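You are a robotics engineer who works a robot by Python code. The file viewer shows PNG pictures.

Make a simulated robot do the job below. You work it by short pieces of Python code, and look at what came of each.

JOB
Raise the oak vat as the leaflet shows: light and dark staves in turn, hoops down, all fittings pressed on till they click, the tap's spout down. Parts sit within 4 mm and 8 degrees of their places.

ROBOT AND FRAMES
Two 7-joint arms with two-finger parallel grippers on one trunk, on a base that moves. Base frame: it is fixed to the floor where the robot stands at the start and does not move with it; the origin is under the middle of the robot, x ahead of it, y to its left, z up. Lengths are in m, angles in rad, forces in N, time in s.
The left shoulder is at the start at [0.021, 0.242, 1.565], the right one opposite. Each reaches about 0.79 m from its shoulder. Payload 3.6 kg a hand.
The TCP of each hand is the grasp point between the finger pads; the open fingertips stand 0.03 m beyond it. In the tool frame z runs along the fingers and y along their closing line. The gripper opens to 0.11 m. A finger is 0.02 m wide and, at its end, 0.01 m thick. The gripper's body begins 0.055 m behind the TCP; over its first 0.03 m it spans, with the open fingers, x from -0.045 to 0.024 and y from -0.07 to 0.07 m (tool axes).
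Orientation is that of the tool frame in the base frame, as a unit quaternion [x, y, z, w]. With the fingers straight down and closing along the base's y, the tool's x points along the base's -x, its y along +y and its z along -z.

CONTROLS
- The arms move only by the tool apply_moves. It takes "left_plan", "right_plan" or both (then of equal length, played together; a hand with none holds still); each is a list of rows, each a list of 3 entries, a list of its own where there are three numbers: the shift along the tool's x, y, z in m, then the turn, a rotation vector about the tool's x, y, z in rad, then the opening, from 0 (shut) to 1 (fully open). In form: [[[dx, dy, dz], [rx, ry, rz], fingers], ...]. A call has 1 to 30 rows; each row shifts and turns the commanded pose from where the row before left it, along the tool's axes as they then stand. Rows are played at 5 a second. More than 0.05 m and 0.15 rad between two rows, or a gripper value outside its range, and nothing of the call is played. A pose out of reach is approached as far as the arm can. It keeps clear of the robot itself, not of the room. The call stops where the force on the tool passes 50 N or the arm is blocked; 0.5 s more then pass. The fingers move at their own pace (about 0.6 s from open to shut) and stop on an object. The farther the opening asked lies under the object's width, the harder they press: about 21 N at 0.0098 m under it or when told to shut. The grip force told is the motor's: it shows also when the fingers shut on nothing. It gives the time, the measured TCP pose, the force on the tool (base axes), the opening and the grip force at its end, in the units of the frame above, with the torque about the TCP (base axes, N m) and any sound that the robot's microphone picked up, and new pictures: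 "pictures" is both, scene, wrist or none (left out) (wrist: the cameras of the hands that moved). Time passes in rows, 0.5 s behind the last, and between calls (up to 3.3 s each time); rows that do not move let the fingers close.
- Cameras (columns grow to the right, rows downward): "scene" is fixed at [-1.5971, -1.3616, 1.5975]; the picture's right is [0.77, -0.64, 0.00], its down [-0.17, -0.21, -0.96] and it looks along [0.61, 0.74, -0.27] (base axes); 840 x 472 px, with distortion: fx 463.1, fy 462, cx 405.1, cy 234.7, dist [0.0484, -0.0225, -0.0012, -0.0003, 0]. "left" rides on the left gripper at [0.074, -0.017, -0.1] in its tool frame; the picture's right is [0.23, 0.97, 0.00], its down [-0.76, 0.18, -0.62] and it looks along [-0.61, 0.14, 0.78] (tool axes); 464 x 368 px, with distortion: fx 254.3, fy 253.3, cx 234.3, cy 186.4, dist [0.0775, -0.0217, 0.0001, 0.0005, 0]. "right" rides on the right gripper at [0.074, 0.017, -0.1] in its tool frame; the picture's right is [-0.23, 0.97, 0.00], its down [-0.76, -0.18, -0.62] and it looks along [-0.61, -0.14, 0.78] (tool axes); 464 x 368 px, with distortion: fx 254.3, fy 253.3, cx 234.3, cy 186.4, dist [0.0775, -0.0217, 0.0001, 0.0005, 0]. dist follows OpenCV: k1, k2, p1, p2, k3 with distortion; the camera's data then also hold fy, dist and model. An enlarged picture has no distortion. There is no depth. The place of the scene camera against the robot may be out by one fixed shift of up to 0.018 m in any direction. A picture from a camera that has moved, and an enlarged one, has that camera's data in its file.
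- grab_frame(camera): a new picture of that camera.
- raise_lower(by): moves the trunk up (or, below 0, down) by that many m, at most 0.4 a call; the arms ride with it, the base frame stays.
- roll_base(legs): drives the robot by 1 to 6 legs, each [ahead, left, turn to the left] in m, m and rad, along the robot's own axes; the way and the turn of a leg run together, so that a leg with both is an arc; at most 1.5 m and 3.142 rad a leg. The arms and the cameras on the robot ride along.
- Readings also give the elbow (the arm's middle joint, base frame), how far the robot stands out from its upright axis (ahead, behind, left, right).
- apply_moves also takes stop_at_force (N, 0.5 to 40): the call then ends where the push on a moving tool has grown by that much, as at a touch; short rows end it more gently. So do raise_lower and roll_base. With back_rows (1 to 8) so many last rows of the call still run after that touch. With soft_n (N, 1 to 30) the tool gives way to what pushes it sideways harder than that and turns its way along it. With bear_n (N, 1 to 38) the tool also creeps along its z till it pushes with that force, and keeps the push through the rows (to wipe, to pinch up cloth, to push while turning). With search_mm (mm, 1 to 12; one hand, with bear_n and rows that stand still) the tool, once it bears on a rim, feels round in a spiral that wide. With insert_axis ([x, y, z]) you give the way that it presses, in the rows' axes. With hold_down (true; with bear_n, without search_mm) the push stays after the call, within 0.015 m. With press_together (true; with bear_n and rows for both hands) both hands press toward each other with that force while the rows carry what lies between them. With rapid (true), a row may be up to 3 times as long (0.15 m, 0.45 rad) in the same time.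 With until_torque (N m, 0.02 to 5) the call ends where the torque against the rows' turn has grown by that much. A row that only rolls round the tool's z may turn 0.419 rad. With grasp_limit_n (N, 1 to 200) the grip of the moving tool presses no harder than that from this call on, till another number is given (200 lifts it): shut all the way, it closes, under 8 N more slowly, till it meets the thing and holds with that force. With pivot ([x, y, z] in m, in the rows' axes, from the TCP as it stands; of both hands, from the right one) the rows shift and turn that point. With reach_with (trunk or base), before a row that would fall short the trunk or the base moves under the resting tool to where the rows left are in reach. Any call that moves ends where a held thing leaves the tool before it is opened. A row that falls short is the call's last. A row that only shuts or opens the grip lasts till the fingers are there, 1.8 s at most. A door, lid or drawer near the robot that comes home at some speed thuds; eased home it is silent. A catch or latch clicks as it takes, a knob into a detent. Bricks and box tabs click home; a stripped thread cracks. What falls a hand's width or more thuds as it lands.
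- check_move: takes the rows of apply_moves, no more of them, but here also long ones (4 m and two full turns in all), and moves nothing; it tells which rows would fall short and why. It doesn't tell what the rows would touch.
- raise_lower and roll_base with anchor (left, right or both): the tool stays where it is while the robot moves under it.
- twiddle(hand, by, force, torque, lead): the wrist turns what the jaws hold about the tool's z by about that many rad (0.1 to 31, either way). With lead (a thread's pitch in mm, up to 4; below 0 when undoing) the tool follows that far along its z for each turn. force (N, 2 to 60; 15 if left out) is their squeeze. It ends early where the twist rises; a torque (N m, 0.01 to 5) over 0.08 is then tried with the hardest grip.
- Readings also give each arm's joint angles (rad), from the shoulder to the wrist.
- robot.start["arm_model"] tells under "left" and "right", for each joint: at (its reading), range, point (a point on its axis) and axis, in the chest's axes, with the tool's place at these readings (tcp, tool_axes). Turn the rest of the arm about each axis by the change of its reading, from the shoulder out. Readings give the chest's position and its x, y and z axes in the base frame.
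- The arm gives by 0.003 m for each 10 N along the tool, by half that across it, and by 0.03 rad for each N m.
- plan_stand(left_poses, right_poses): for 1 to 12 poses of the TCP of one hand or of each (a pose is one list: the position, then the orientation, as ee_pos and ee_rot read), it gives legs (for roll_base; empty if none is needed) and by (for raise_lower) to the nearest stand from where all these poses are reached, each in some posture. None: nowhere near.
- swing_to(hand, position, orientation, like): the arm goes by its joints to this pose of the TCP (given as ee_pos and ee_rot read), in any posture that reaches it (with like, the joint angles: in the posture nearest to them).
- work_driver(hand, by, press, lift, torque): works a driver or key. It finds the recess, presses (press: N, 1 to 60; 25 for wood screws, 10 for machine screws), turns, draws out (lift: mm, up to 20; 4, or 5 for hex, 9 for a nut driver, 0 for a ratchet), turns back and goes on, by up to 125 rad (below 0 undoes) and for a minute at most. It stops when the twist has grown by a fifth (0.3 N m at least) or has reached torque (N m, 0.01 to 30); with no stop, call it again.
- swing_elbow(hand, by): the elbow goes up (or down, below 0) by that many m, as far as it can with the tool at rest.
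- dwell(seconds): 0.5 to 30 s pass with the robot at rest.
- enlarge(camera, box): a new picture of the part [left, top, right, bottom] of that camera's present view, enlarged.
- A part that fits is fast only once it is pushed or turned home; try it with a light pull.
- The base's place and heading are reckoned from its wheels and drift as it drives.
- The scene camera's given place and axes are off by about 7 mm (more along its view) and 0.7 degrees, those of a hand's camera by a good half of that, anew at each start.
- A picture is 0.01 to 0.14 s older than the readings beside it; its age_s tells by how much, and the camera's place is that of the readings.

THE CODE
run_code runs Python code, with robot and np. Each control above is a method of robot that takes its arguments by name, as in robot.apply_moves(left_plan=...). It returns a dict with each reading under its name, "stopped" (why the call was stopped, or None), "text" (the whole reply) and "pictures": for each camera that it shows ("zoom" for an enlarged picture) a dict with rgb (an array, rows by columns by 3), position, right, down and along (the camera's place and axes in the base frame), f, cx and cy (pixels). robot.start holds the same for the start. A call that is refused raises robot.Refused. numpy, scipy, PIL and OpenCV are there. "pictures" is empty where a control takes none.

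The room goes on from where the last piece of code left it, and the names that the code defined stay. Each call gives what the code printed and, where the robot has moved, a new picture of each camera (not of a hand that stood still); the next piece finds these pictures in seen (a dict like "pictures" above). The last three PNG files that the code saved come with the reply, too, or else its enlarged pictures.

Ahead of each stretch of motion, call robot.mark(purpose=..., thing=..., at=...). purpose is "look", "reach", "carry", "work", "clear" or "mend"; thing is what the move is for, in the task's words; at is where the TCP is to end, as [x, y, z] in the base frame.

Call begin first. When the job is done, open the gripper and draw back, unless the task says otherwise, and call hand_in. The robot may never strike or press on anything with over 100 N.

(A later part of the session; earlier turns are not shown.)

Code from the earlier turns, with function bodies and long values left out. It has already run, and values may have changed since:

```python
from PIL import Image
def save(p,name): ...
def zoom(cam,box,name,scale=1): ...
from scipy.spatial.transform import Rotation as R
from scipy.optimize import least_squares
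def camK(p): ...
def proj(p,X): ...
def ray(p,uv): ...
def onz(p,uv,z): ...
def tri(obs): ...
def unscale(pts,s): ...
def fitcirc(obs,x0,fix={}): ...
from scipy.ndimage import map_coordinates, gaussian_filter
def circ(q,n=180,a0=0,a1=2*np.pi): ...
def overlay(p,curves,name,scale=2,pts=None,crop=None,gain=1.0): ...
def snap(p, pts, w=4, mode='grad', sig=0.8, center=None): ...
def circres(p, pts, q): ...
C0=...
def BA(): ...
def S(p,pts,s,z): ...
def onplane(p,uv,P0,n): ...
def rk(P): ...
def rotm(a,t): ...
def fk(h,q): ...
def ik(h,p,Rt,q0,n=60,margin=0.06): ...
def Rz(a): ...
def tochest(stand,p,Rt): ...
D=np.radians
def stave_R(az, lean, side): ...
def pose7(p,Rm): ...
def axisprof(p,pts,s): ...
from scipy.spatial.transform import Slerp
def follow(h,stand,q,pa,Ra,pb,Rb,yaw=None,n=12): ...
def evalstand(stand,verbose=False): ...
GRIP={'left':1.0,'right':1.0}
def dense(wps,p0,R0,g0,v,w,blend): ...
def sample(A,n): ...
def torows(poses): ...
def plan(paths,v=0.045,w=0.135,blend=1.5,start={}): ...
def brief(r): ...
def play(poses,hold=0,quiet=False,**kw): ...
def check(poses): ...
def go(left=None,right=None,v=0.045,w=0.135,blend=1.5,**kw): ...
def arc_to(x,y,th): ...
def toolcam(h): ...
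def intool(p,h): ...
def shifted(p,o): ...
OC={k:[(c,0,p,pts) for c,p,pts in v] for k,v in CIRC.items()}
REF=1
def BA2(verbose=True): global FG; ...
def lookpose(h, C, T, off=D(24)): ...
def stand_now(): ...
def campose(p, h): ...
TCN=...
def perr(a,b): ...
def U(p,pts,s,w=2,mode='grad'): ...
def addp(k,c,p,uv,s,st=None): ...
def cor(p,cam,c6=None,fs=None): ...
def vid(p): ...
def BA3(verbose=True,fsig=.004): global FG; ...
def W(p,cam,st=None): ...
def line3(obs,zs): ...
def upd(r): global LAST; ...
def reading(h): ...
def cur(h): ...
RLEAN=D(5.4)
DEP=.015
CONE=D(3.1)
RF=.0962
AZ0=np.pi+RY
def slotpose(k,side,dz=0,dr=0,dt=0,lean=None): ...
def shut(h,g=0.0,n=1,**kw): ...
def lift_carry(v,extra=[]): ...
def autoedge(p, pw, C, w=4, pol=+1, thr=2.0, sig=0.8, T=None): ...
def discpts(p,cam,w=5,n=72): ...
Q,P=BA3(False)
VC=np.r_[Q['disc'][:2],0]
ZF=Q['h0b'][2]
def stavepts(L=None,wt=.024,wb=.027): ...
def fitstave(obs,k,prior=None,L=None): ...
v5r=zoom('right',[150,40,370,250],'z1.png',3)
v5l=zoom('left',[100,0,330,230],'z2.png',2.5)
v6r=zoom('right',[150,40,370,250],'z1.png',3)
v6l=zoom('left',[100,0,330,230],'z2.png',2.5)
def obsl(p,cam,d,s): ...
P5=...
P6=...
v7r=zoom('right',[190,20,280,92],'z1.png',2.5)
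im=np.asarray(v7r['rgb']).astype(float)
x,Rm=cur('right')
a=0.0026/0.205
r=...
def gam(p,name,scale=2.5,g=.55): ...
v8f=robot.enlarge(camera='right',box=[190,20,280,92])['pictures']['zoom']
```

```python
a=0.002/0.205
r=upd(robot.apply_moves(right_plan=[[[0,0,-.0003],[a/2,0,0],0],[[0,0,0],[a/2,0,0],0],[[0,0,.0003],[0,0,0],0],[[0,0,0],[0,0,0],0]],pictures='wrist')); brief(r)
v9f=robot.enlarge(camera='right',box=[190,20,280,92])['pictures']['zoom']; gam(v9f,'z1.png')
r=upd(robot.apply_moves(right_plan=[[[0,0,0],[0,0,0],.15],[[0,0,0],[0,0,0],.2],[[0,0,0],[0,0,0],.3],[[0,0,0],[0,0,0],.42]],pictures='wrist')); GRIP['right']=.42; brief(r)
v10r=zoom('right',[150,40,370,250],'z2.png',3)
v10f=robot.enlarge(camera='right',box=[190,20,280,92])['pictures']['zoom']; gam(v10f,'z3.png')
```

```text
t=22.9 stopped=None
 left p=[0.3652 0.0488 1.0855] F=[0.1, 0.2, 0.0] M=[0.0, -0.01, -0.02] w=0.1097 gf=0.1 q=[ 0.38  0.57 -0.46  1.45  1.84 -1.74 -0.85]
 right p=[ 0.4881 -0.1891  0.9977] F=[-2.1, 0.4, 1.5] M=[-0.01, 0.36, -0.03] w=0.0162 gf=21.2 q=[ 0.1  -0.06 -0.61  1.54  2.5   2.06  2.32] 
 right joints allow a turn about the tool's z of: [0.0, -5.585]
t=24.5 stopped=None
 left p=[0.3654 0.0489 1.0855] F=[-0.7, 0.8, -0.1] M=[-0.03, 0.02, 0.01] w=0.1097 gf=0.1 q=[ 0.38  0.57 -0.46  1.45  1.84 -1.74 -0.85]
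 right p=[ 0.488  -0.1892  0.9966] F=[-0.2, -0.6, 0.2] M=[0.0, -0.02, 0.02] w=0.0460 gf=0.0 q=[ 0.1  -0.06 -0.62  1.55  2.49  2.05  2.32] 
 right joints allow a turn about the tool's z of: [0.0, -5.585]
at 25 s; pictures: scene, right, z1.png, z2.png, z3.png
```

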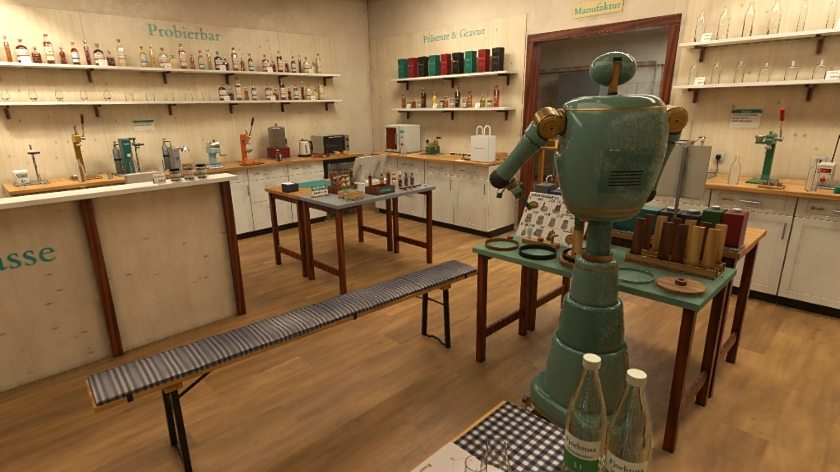

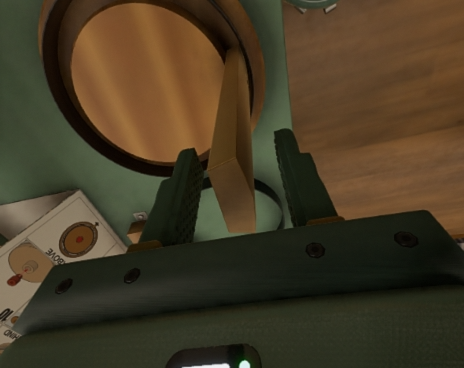

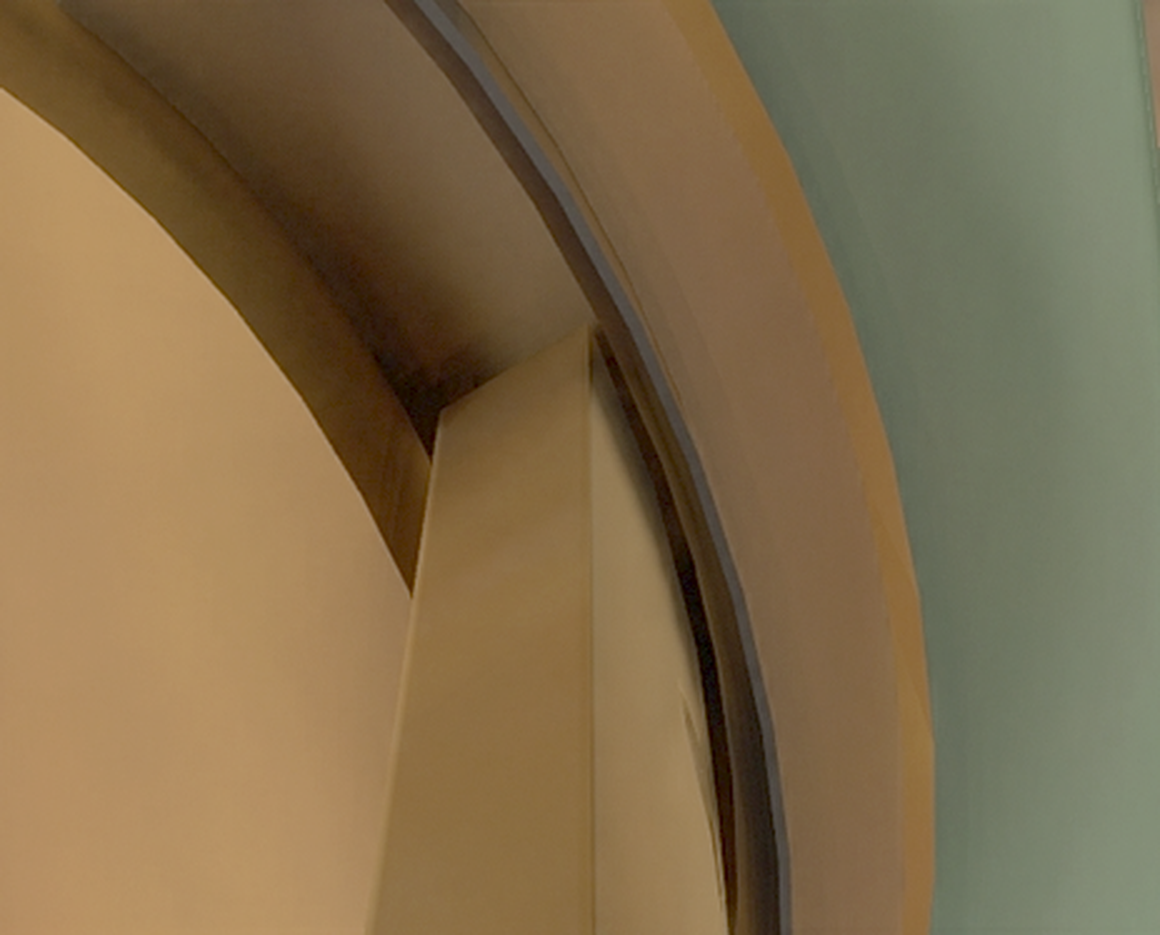

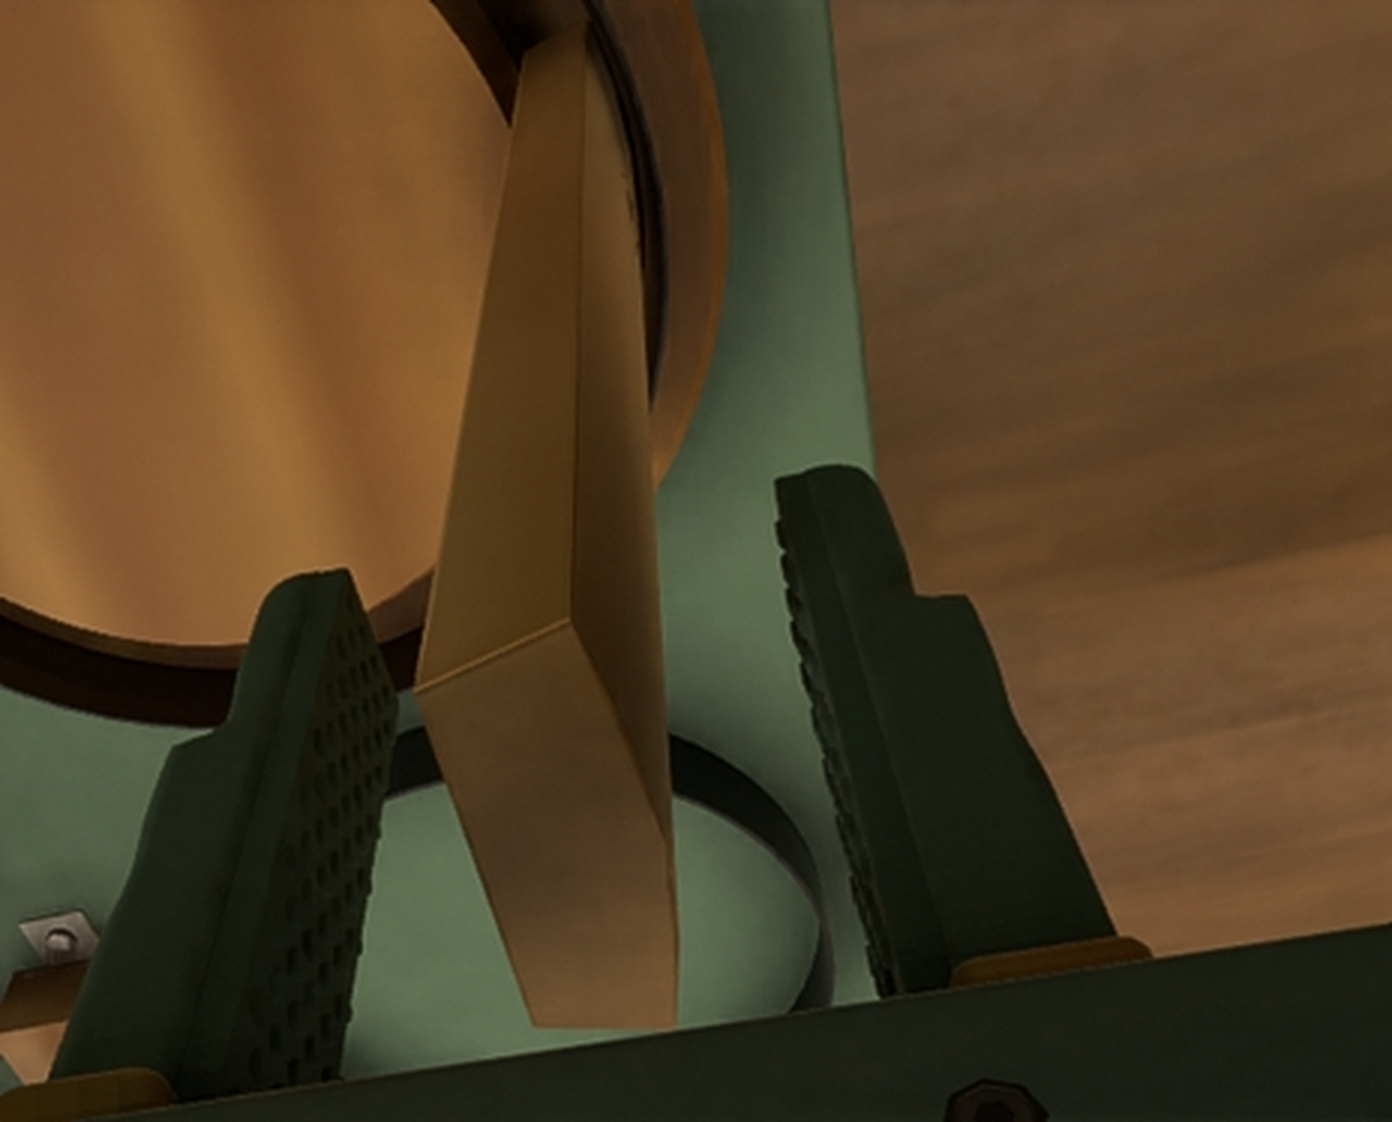

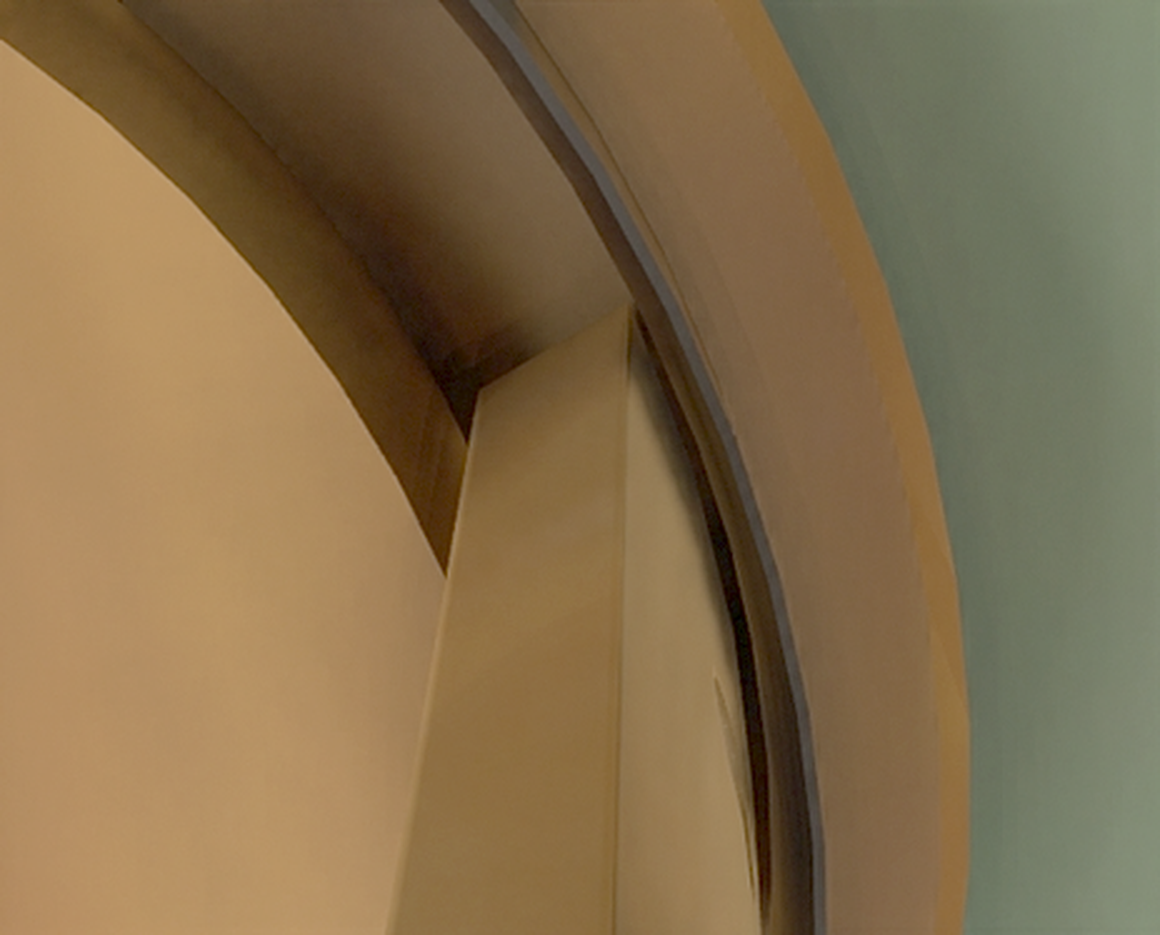

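```python
SL=.221; WT=.0238; WB=.0268
def stavepts(L=None,wt=None,wb=None):
    L=SL if L is None else L; wt=wt or WT; wb=wb or WB; s=-L*np.tan(CONE); k=np.tan(D(15)); d={}
    for nm,sg in(('ccw',1),('cw',-1)):
        d['fo'+nm]=[.0046,sg*wb,0]; d['fi'+nm]=[-.0082,sg*(wb-.0128*k),0]; d['to'+nm]=[s+.005,sg*wt,L]; d['ti'+nm]=[s-.0082,sg*(wt-.0132*k),L]
    d['hole']=[.0082-.048*np.tan(CONE),0,.048]
    return {k:np.array(v) for k,v in d.items()}
def stave_world(k,v):
    az=AZ0+D(30)*k; f0=VC+RF*np.array([np.cos(az),np.sin(az),0])+[0,0,ZF]; M=Rz(az); Rm=M@R.from_rotvec(v[3:6]).as_matrix()
    return {n:f0+M@v[:3]+Rm@x for n,x in stavepts().items()}
def avgcam(p,h):
    # corrected camera, with the pose averaged between the picture's and the readings'
    x,Rm=cur(h); q=dict(p); q['position']=x+Rm@TCN[h][0]; q['right'],q['down'],q['along']=TCN[h][1]@Rm.T
    return cor(q,h)
def anchor_cam(pw,pts):
    # small turn and shift of a camera so that the disc's edge fits
    def f(v):
        K,d,Rm,c=camK(pw); q=dict(pw); q['right'],q['down'],q['along']=Rm@R.from_rotvec(v[:3]).as_matrix().T; q['position']=c+v[3:]; return q
    s=least_squares(lambda v:np.r_[circres(f(v),pts,C0['disc'])/1e-3,v[:3]/.0012,v[3:]/.0005],np.zeros(6),x_scale=1e-3,loss='soft_l1')
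    return s.x
def applycam(pw,v):
    K,d,Rm,c=camK(pw); q=dict(pw); q['right'],q['down'],q['along']=Rm@R.from_rotvec(v[:3]).as_matrix().T; q['position']=c+v[3:]; return q
def edgesearch(img,pw,A,B,s0,s1,n,w):
    X=A+(B-A)*np.linspace(s0,s1,n)[:,None]; uv=proj(pw,X); t=uv[-1]-uv[0]; t/=np.linalg.norm(t); nn=np.array([t[1],-t[0]]); s=np.arange(-w,w+.01,.2); out=[]
    H,Wd=img.shape[:2]
    for q in uv:
        if not(3<q[0]<Wd-4 and 3<q[1]<H-4): continue
        prof=np.stack([np.mean([map_coordinates(img[...,c],(q+o*t+s[:,None]*nn).T[::-1],order=1,mode='nearest') for o in(-3,-1.5,0,1.5,3)],0) for c in range(3)],1)
        g=np.linalg.norm(gaussian_filter(np.gradient(prof,s,axis=0),(2,0)),axis=1); i=np.argmax(g*np.exp(-.5*(s/w)**2))
        if 1<i<len(s)-2 and g[i]>1.0: out.append(q+s[i]*nn)
    return np.array(out)
def edgefit(views,k,v0,sig,ws=(8,4,2)):
    v=np.array(v0,float)
    imgs=[255*(gaussian_filter(np.asarray(pw['rgb']).astype(float),(.7,.7,0))/255)**.6 for pw,_ in views]
    for w in ws:
        Pp=stave_world(k,v); data=[]
        for (pw,edges),img in zip(views,imgs):
            for a,b,s0,s1,n in edges:
                pts=edgesearch(img,pw,Pp[a],Pp[b],s0,s1,n,w)
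                if len(pts): data.append((pw,a,b,pts,ray(pw,pts)))
        def res(v):
            Pp=stave_world(k,v); r=[]
            for pw,a,b,pts,(c,d) in data:
                n=np.cross(Pp[a]-c,Pp[b]-c); r.append(d@n/np.linalg.norm(n)/1.5e-3)
            return np.concatenate(r)
        s=least_squares(lambda v:np.r_[res(v),(v-v0)/sig],v,x_scale=1e-3,loss='soft_l1'); v=s.x
    print('stave %d: foot dr,dt,dz'%k,(v[:3]*1e3).round(2),'rot n,t,z',np.degrees(v[3:]).round(2),'top dr,dt',np.round([(v[0]+v[4]*SL)*1e3,(v[1]-v[3]*SL-v[5]*.012)*1e3],2),'rms',round(float(np.sqrt(np.median(res(v)**2))),2))
    return v,data
def wire(k,v):
    Pp=stave_world(k,v); E=[('to'+s,'ti'+s) for s in('cw','ccw')]+[('fo'+s,'fi'+s) for s in('cw','ccw')]+[('t'+a+s,'f'+a+s) for s in('cw','ccw') for a in'io']+[('ticw','ticcw')]
    return np.concatenate([Pp[a]+(Pp[b]-Pp[a])*np.linspace(0,1,6 if a[0]==b[0] else 20)[:,None] for a,b in E])
E_P=[('toccw','ticcw',.15,.85,6),('ticcw','ficcw',.03,.9,12),('toccw','foccw',.03,.9,8),('foccw','ficcw',.2,.8,5),('ticcw','ticw',.1,.9,6),('ticw','tocw',.15,.7,4)]
def vatview(h='right',box=[45,0,300,240]):
    p=robot.enlarge(camera=h,box=box)['pictures']['zoom']; pw=avgcam(p,h)
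    pts,off=autoedge(p,pw,circ(C0['disc'],90),4,+1,3.0); rr=circres(pw,pts,C0['disc']); 
    v=anchor_cam(pw,pts); keep=np.abs(circres(applycam(pw,v),pts,C0['disc']))*p['f']<.7; v=anchor_cam(pw,pts[keep])
    print('anchor',keep.sum(),np.degrees(v[:3]).round(2),(v[3:]*1e3).round(2)); return v
va=vatview()
pw=applycam(avgcam(v10r,'right'),va); pf=applycam(avgcam(v10f,'right'),va)
SIG_FREE=np.r_[.002,.002,.0003,D(.15),D(2),D(2)]
ST={}
ST[0],dat=edgefit([(pw,E_P),(pf,[E_P[3]])],0,np.zeros(6),SIG_FREE)
overlay(pw,[wire(0,ST[0])],'z1.png',3,np.concatenate([d[3] for d in dat if d[0] is pw]),gain=1.4)
cF=lambda n:np.mean([P[n+s] for s in('L','R','Li','Ri')],0)
print(cF('F1'),cF('F2'),(P['F3L']+P['F3Li'])/2-(P['F2L']+P['F2Li'])/2)
```

```text
anchor 63 [-0.02  0.01 -0.01] [-0.11 -0.77  0.68]
stave 0: foot dr,dt,dz [-0.53  0.59  0.45] rot n,t,z [-0.35  0.19 -0.35] top dr,dt [0.18 2.01] rms 0.23
[ 0.8179 -0.3333  0.9885] [ 0.8226 -0.3973  0.9889] [ 0.0045 -0.0638  0.0002]
at 25 s; pictures: z1.png
```

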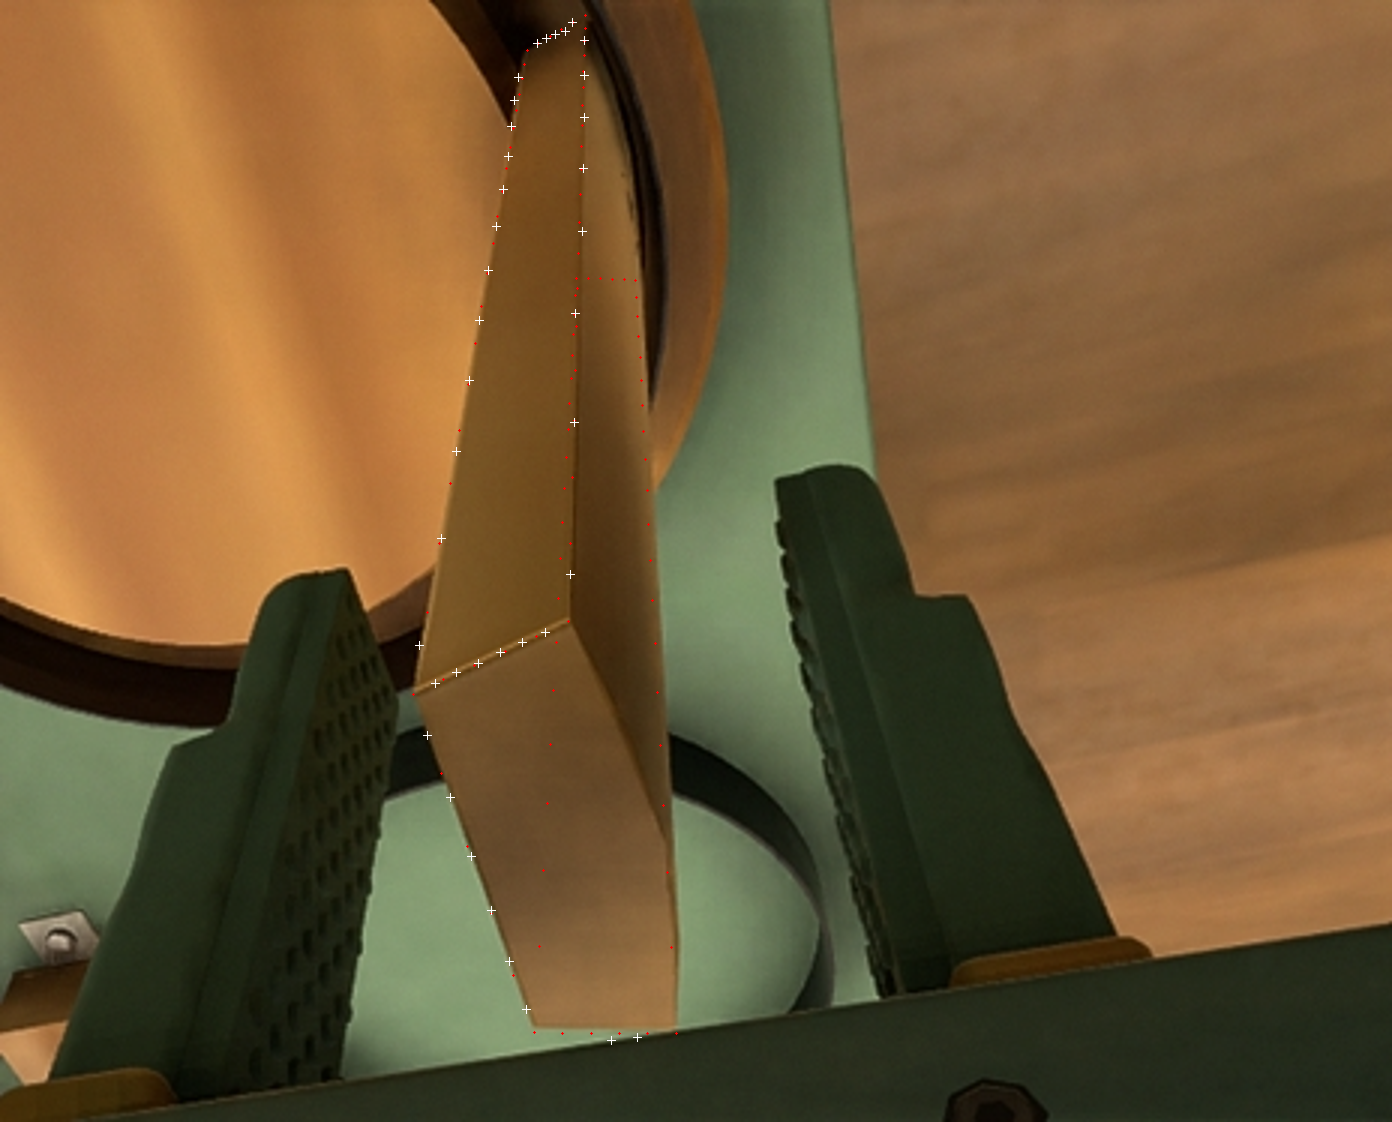

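```python
E_P=[('toccw','ticcw',.15,.85,6),('ticcw','ficcw',.03,.9,12),('toccw','foccw',.03,.9,8),('foccw','ficcw',.2,.8,5),('ticcw','ticw',.1,.85,6),('ticw','tocw',.1,.3,2)]
def avgraw(p,h):
    x,Rm=cur(h); q=dict(p); q['position']=x+Rm@TCN[h][0]; q['right'],q['down'],q['along']=TCN[h][1]@Rm.T; return q
def vatview(h='right',box=[45,0,300,240],add=True):
    p=robot.enlarge(camera=h,box=box)['pictures']['zoom']; pw=avgcam(p,h)
    pts,off=autoedge(p,pw,circ(C0['disc'],90),5,+1,3.0)
    v=anchor_cam(pw,pts); keep=np.abs(circres(applycam(pw,v),pts,C0['disc']))*p['f']<.7; v=anchor_cam(pw,pts[keep])
    print('anchor',keep.sum(),np.degrees(v[:3]).round(2),(v[3:]*1e3).round(2))
    if add and keep.sum()>20: OC['disc'].append((h,REF,avgraw(p,h),pts[keep][::3].copy()))
    return v
va=vatview()
RY=D(4.0); ex=np.array([np.cos(RY),np.sin(RY),0]); ey=np.array([-np.sin(RY),np.cos(RY),0])
F2c=np.array([.8226,-.3973,.989])-.0015*ex
RACK={'F%d'%(i+1):F2c-ey*.064*(i-1) for i in range(6)}
B2c=np.mean([P['B2L'],P['B2R']],0)+ex*.0052; B2c[2]=.989
RACK.update({'B%d'%(i+1):B2c-ey*.064*(i-1) for i in range(6)}); print(RACK)
ORDER=['F2','F1','F5','F3','F6','F4','B2','B1','B4','B3','B6','B5']
NAME=lambda k:'dark stave' if k%2 else 'light stave'
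def yawof(Rm): return np.arctan2(Rm[1,0],Rm[0,0])
def turnvia(pa,Ra,pb,Rb,yaw,vias=(),g=None):
    # waypoints from a to b over the vias, the turn about the vertical spread evenly over the way
    pts=[np.array(pa)]+[np.array(v) for v in vias]+[np.array(pb)]; L=np.r_[0,np.cumsum([np.linalg.norm(b-a) for a,b in zip(pts,pts[1:])])]; L/=L[-1]
    sl=Slerp([0,1],R.from_matrix([Ra,Rz(-yaw)@Rb])); ss=sorted(set(np.round(np.r_[L[1:],.5],6)))
    return [(np.array([np.interp(s,L,[p[j] for p in pts]) for j in range(3)]),Rz(yaw*s)@sl(min(s,1)).as_matrix(),g) for s in ss]
def wrap(a): return (a+np.pi)%(2*np.pi)-np.pi
def pickplan(k,side,yaw=None,vias=(),v=.042):
    x,Rm=cur('right'); Rp=stave_R(np.pi+RY,RLEAN,side); pg=RACK[ORDER[k]]+Rp[:,2]*DEP
    a=x-Rm[:,2]*.072; b=pg-Rp[:,2]*.08
    yaw=wrap(yawof(Rp)-yawof(Rm)) if yaw is None else yaw
    wps=[(a,Rm,.42)]+turnvia(a,Rm,b,Rp,yaw,vias,.42)+[(pg-Rp[:,2]*.02,Rp,.42),(pg,Rp,.42)]
    return plan({'right':wps},v=v),pg,Rp
def pick(k,side,**kw):
    global PRE
    pl,pg,Rp=pickplan(k,side,**kw); r=check(pl)
    if 'every row' not in r['text']: return False
    robot.mark(purpose='reach',thing=NAME(k),at=list(map(float,pg)))
    r=play(pl,pictures='wrist'); PRE=cur('right'); return not r['stopped']
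ok=pick(1,1)
v11=zoom('right',[150,40,370,250],'z1.png',2)
```

```text
anchor 62 [-0.02  0.01 -0.01] [-0.11 -0.76  0.68]
{'F1': array([ 0.8166, -0.3336,  0.989 ]), 'F2': array([ 0.8211, -0.3974,  0.989 ]), 'F3': array([ 0.8256, -0.4612,  0.989 ]), 'F4': array([ 0.83  , -0.5251,  0.989 ]), 'F5': array([ 0.8345, -0.5889,  0.989 ]), 'F6': array([ 0.839 , -0.6528,  0.989 ]), 'B1': array([ 0.9258, -0.3256,  0.989 ]), 'B2': array([ 0.9302, -0.3894,  0.989 ]), 'B3': array([ 0.9347, -0.4533,  0.989 ]), 'B4': array([ 0.9391, -0.5171,  0.989 ]), 'B5': array([ 0.9436, -0.5809,  0.989 ]), 'B6': array([ 0.9481, -0.6448,  0.989 ])}
every row is in reach
t=27.7 stopped=None
 left p=[0.3655 0.0491 1.0854] F=[-0.5, -0.8, -0.5] M=[0.01, -0.03, -0.01] w=0.1097 gf=0.0 q=[ 0.38  0.57 -0.46  1.45  1.84 -1.74 -0.85]
 right p=[ 0.8155 -0.3349  0.974 ] F=[-0.3, 0.4, 0.1] M=[-0.01, 0.01, 0.03] w=0.0460 gf=0.1 q=[0.35 0.08 0.42 1.14 2.49 1.93 1.35] 
 right joints allow a turn about the tool's z of: [1.92, -4.538]
 err right [ 0.6 -0.5 -0.4] mm [-0.2   0.28  0.06] deg; rows 14
at 28 s; pictures: scene, right, z1.png
```

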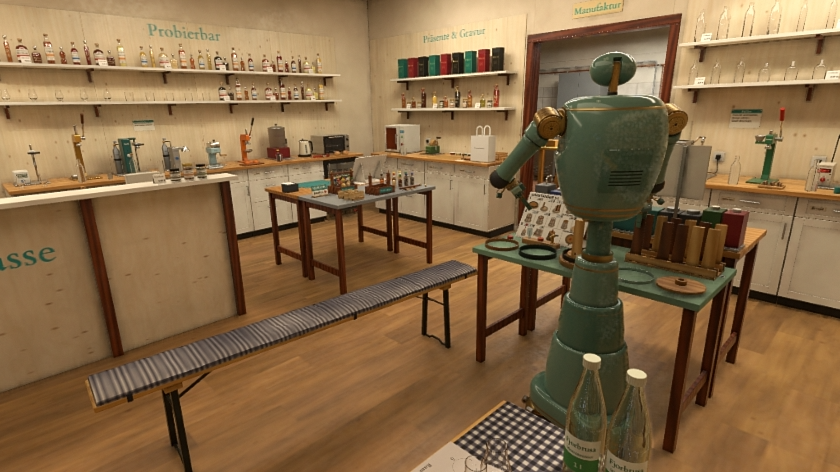

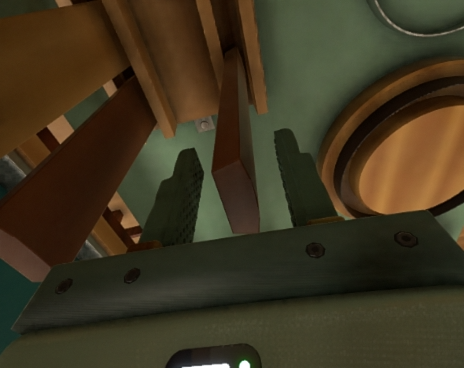

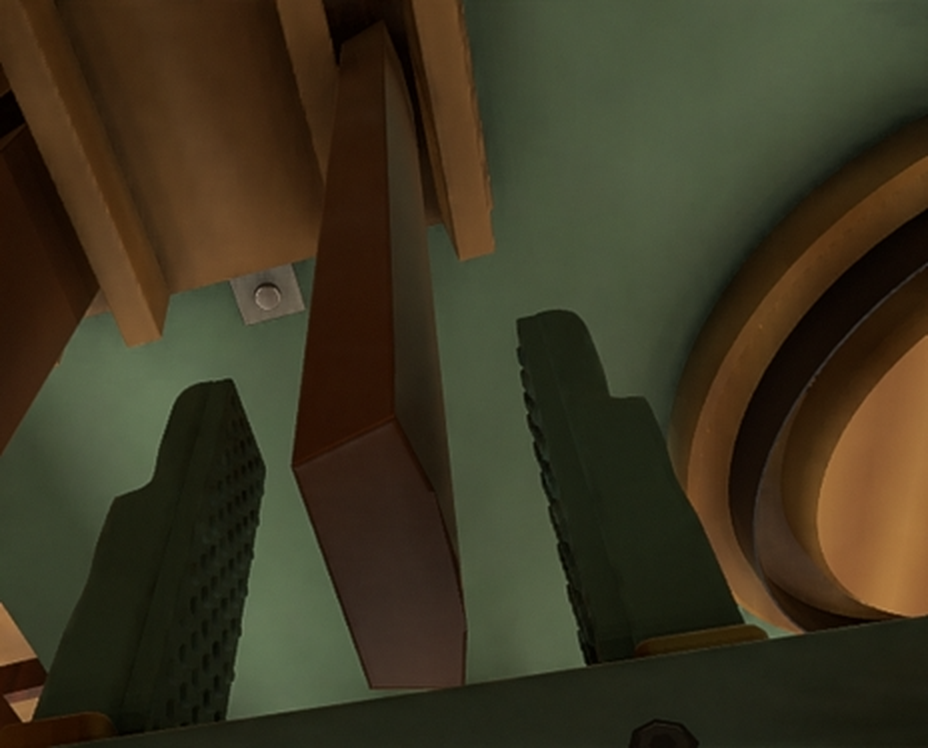

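```python
def carryplan(k,side,vias=(),v=.036,yaw=None,app=(.045,.02)):
    x,Rm=PRE; a=x-Rm[:,2]*.078
    ph,Rh=slotpose(k,side,dz=.033,dr=.003,dt=.002,lean=CONE-D(1.0)); pa,_=slotpose(k,side,dz=.05,dr=app[0],dt=app[1],lean=CONE-D(1.0))
    yaw=wrap(yawof(Rh)-yawof(Rm)) if yaw is None else yaw
    pm=ph+(pa-ph)*.3
    GRIP['right']=0
    return plan({'right':[(a,Rm,0)]+turnvia(a,Rm,pa,Rh,yaw,vias,0)+[(pm,Rh,0),(ph,Rh,0)]},v=v,start={'right':PRE})
def carry(k,side,close=True,**kw):
    pl=carryplan(k,side,**kw); r=check(pl)
    if 'every row' not in r['text']: return False
    if close:
        r=shut('right'); print('width',r['right_gripper_width'],r['right_ft_force'],r['right_moment'])
        if not .014<r['right_gripper_width']<.018: return False
    robot.mark(purpose='carry',thing=NAME(k),at=list(map(float,slotpose(k,side)[0])))
    r=play(pl,hold=1,pictures='wrist'); return not r['stopped']
def handv(k,side):
    # the stave's pose that the hand's pose implies
    x,Rm=cur('right'); az=AZ0+D(30)*k; M=Rz(az); p0,R0=slotpose(k,side)
    foot=x+Rm[:,2]*(SL/np.cos(CONE)-DEP); f0=VC+RF*np.array([np.cos(az),np.sin(az),0])+[0,0,ZF]
    return np.r_[M.T@(foot-f0),R.from_matrix(M.T@Rm@R0.T@M).as_rotvec()]
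def look(k,side,held=True,edges=None,add=True,name='z1.png',prev=None):
    va=vatview(add=add)
    a=robot.enlarge(camera='right',box=[150,30,370,240])['pictures']['zoom']; f=robot.enlarge(camera='right',box=[190,20,280,92])['pictures']['zoom']
    pw=applycam(avgcam(a,'right'),va); pf=applycam(avgcam(f,'right'),va)
    v0=handv(k,side) if held else np.zeros(6); edges=edges or E_P
    if held: print('by hand:  ',(v0[:3]*1e3).round(2),np.degrees(v0[3:]).round(2))
    v,dat=edgefit([(pw,edges),(pf,[e for e in edges if e[0][0]=='f'])],k,v0,np.r_[.001,.002,.0008,D(.5),D(.3),D(1)] if held else SIG_FREE)
    overlay(pw,[wire(k,v)]+[wire(j,ST[j]) for j in ST if j!=k and (j-k)%12 in(1,11)],name,3,np.concatenate([d[3] for d in dat if d[0] is pw]),gain=1.5)
    return v,v0,pw
if carry(1,1):
    v,v0,pw=look(1,1)
    vl=zoom('left',[100,0,330,230],'z2.png',2.5)
```

```text
every row is in reach
width 0.0163 [0.1, 0.2, 0.4] [0.0, 0.14, -0.01]
t=32.4 stopped=None
 left p=[0.3656 0.049  1.0854] F=[-0.8, 0.9, -0.8] M=[0.01, 0.02, 0.0] w=0.1097 gf=0.0 q=[ 0.38  0.57 -0.46  1.45  1.84 -1.74 -0.85]
 right p=[ 0.4974 -0.2355  1.0337] F=[0.6, 0.6, -1.1] M=[-0.06, 0.0, -0.01] w=0.0163 gf=21.2 q=[-0.04 -0.04 -0.54  1.82  2.27  2.3   1.55] 
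 right joints allow a turn about the tool's z of: [0.0, -5.061]
 err right [0.2 1.2 2.5] mm [ 0.27 -0.21  0.13] deg; rows 16
anchor 69 [-0.01  0.07  0.01] [-0.42 -0.06 -0.47]
by hand:   [ 1.    0.77 35.51] [-0.11  1.33  0.13]
stave 1: foot dr,dt,dz [ 1.79 -0.14 35.03] rot n,t,z [-0.26  1.16  0.59] top dr,dt [6.28 0.75] rms 0.37
at 32 s; pictures: scene, right, z1.png, z2.png
```

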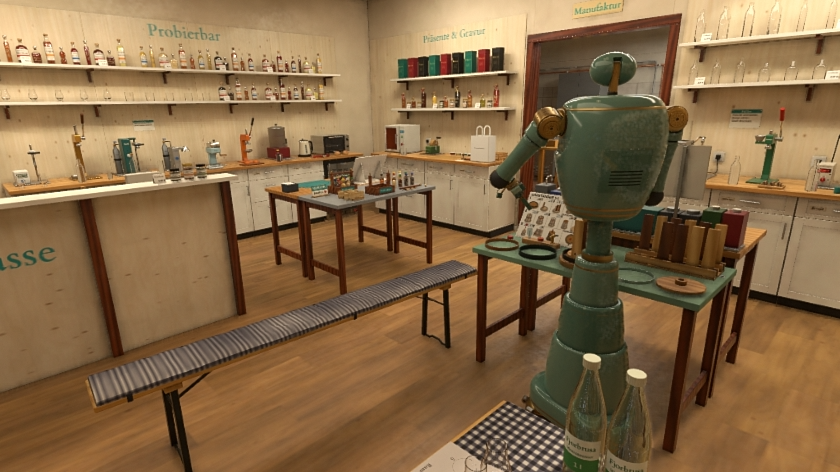

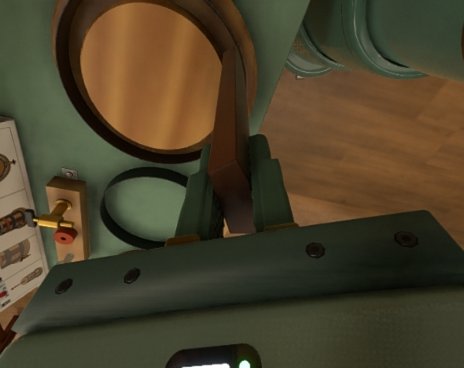

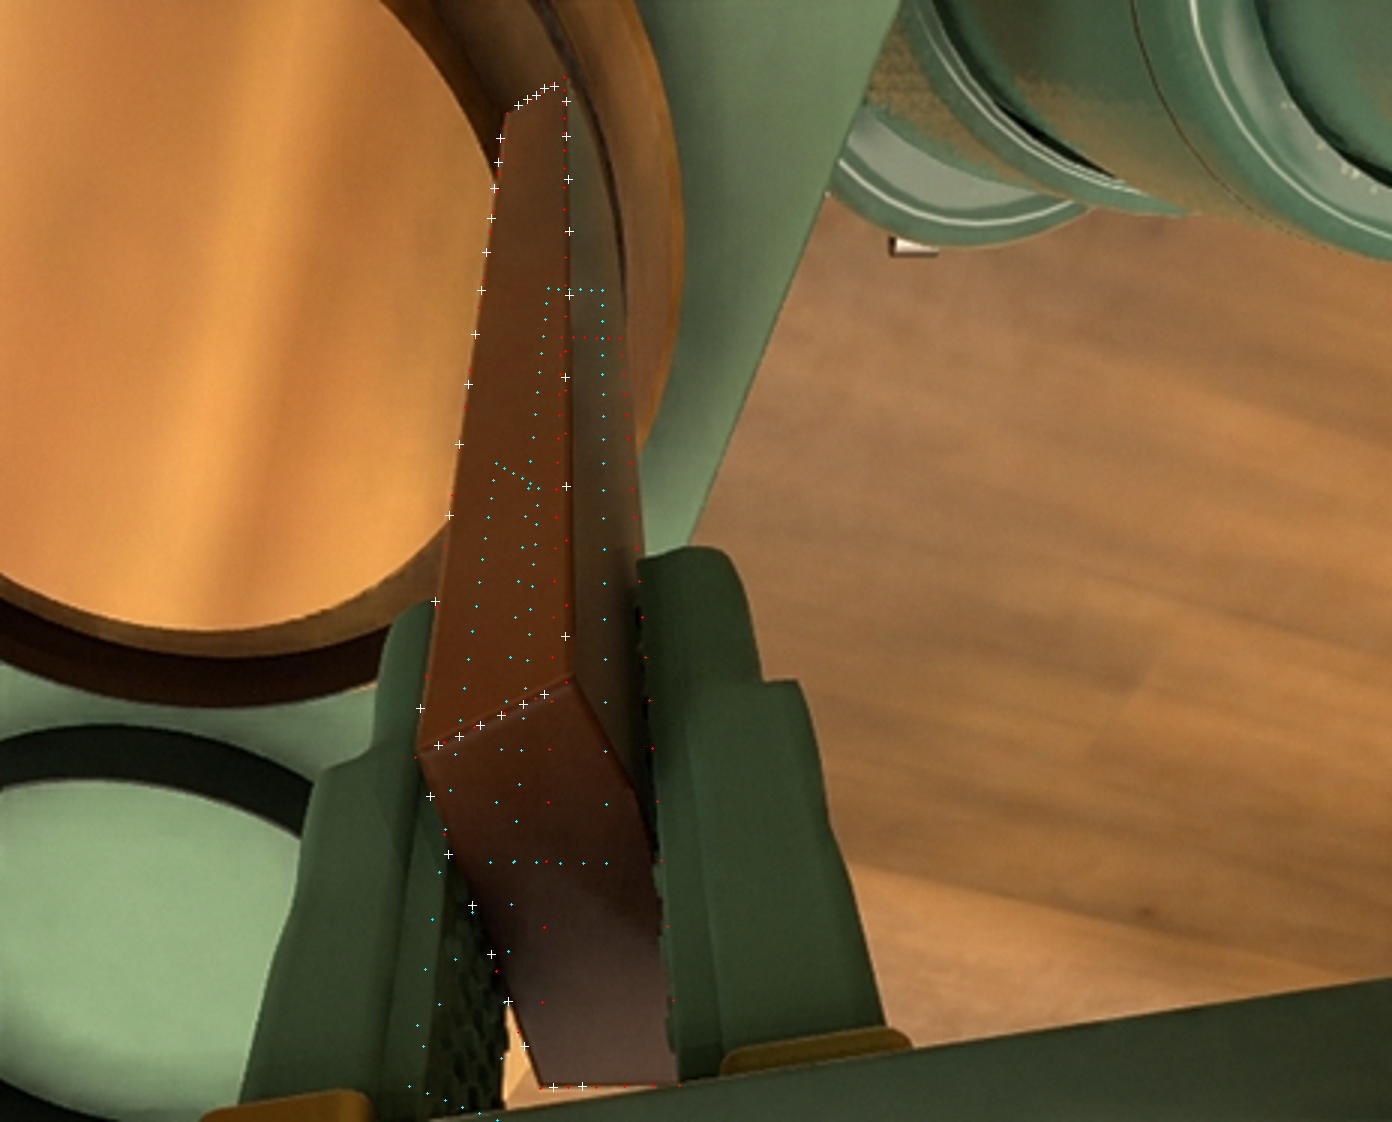

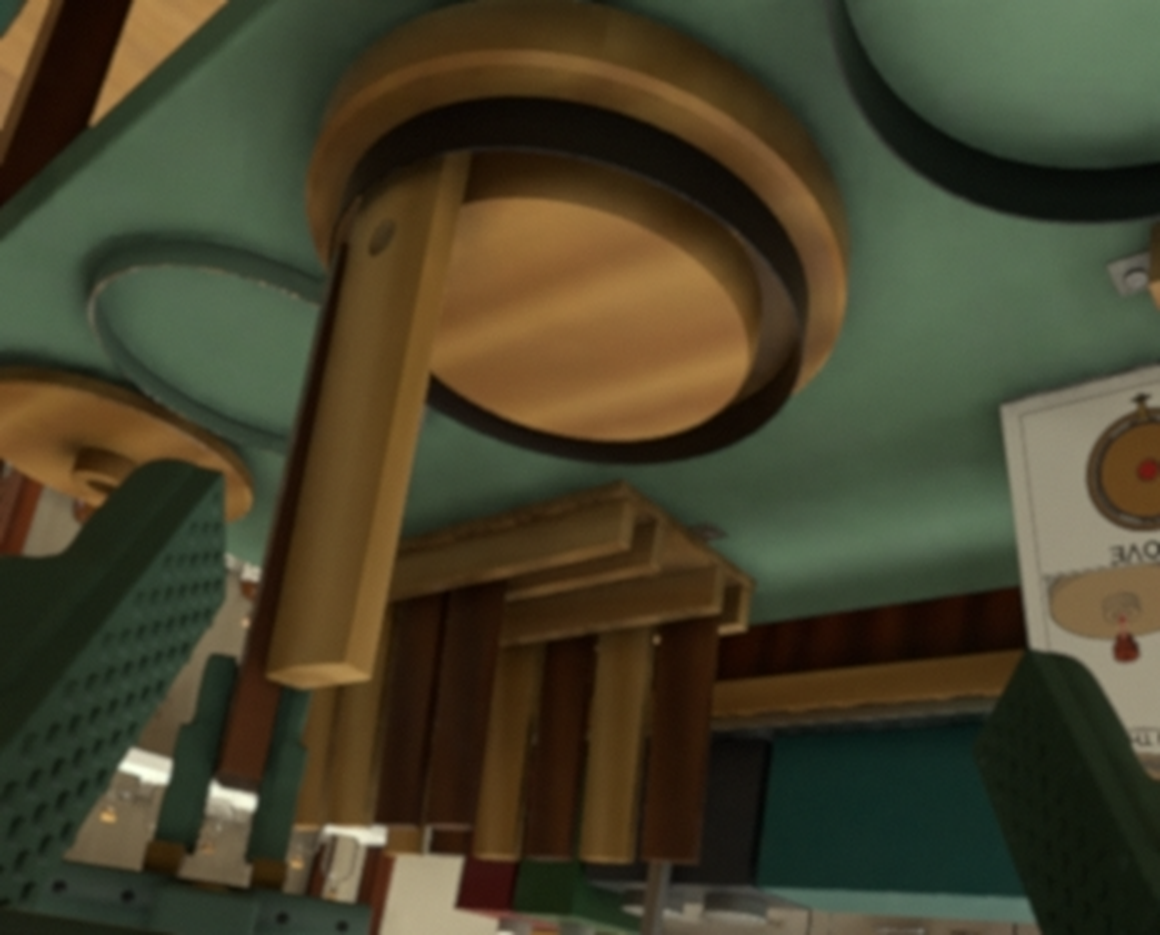

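```python
VT=np.array([0,.0004,0,D(-.3),0,0])   # how a well-set stave reads in this camera
def stT(k,v):
    az=AZ0+D(30)*k; M=Rz(az); return VC+RF*np.array([np.cos(az),np.sin(az),0])+[0,0,ZF]+M@v[:3],M@R.from_rotvec(v[3:]).as_matrix()
def handfor(k,v,vd):
    x,Rm=cur('right'); p,Ra=stT(k,v); q,Rb=stT(k,vd); T=Rb@Ra.T; return q+T@(x-p),T@Rm
def seat(k,side,v,v0,vt=None,press=.0036,release=True,clear=.0007):
    vt=VT if vt is None else vt
    vm=v.copy(); vm[[0,2,4]]=(v[[0,2,4]]+v0[[0,2,4]])/2; vm[5]=v0[5]
    way=[vt+[0,clear,.027,0,D(.7),0],vt+[-.0003,clear*.5,.004,0,D(.3),0],vt+[-.0003,0,.0005,0,D(.1),0],vt+[-.0003,0,-.0025,0,D(.1),0]]
    zend=handfor(k,vm,vt)[0][2]
    pl=plan({'right':[(*handfor(k,vm,w),0) for w in way]},v=.006,w=.01,blend=1)
    r=play(pl,stop_at_force=4,pictures='wrist',quiet=True) if False else upd(robot.apply_moves(right_plan=torows(pl['right']),stop_at_force=4,pictures='wrist'))
    dz=cur('right')[0][2]-zend; print('touch at dz %.1f mm'%(dz*1e3),r['right_ft_force'],r['right_moment'],(r['stopped'] or '')[:40])
    if abs(dz)>.002: return False
    a=side*press/.205
    r=upd(robot.apply_moves(right_plan=[[[0,0,0],[a/2,0,0],0],[[0,0,0],[a/2,0,0],0],[[0,0,.0005],[0,0,0],0]])); print('pressed',r['right_ft_force'],r['right_moment'])
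    if release:
        robot.mark(purpose='clear',thing=NAME(k),at=list(map(float,reading('right')[0])))
        r=upd(robot.apply_moves(right_plan=[[[0,0,0],[0,0,0],g] for g in(.15,.2,.3,.42)],pictures='wrist')); GRIP['right']=.42
    return True
if seat(1,1,v,v0):
    ST[1],_,pw=look(1,1,held=False)
    vl=zoom('left',[100,0,330,230],'z2.png',2.5)
```

```text
touch at dz -1.9 mm [-0.4, -0.2, -0.5] [0.09, -0.03, 0.0] stopped in row 8 (right hand): the force
pressed [-1.8, 0.3, 2.3] [-0.08, 0.14, -0.05]
anchor 64 [0.02 0.04 0.01] [-0.24 -0.01  0.9 ]
stave 1: foot dr,dt,dz [-0.41  2.01  0.21] rot n,t,z [-0.13 -0.36 -0.35] top dr,dt [-1.78  2.59] rms 0.27
at 37 s; pictures: scene, right, z1.png, z2.png
```

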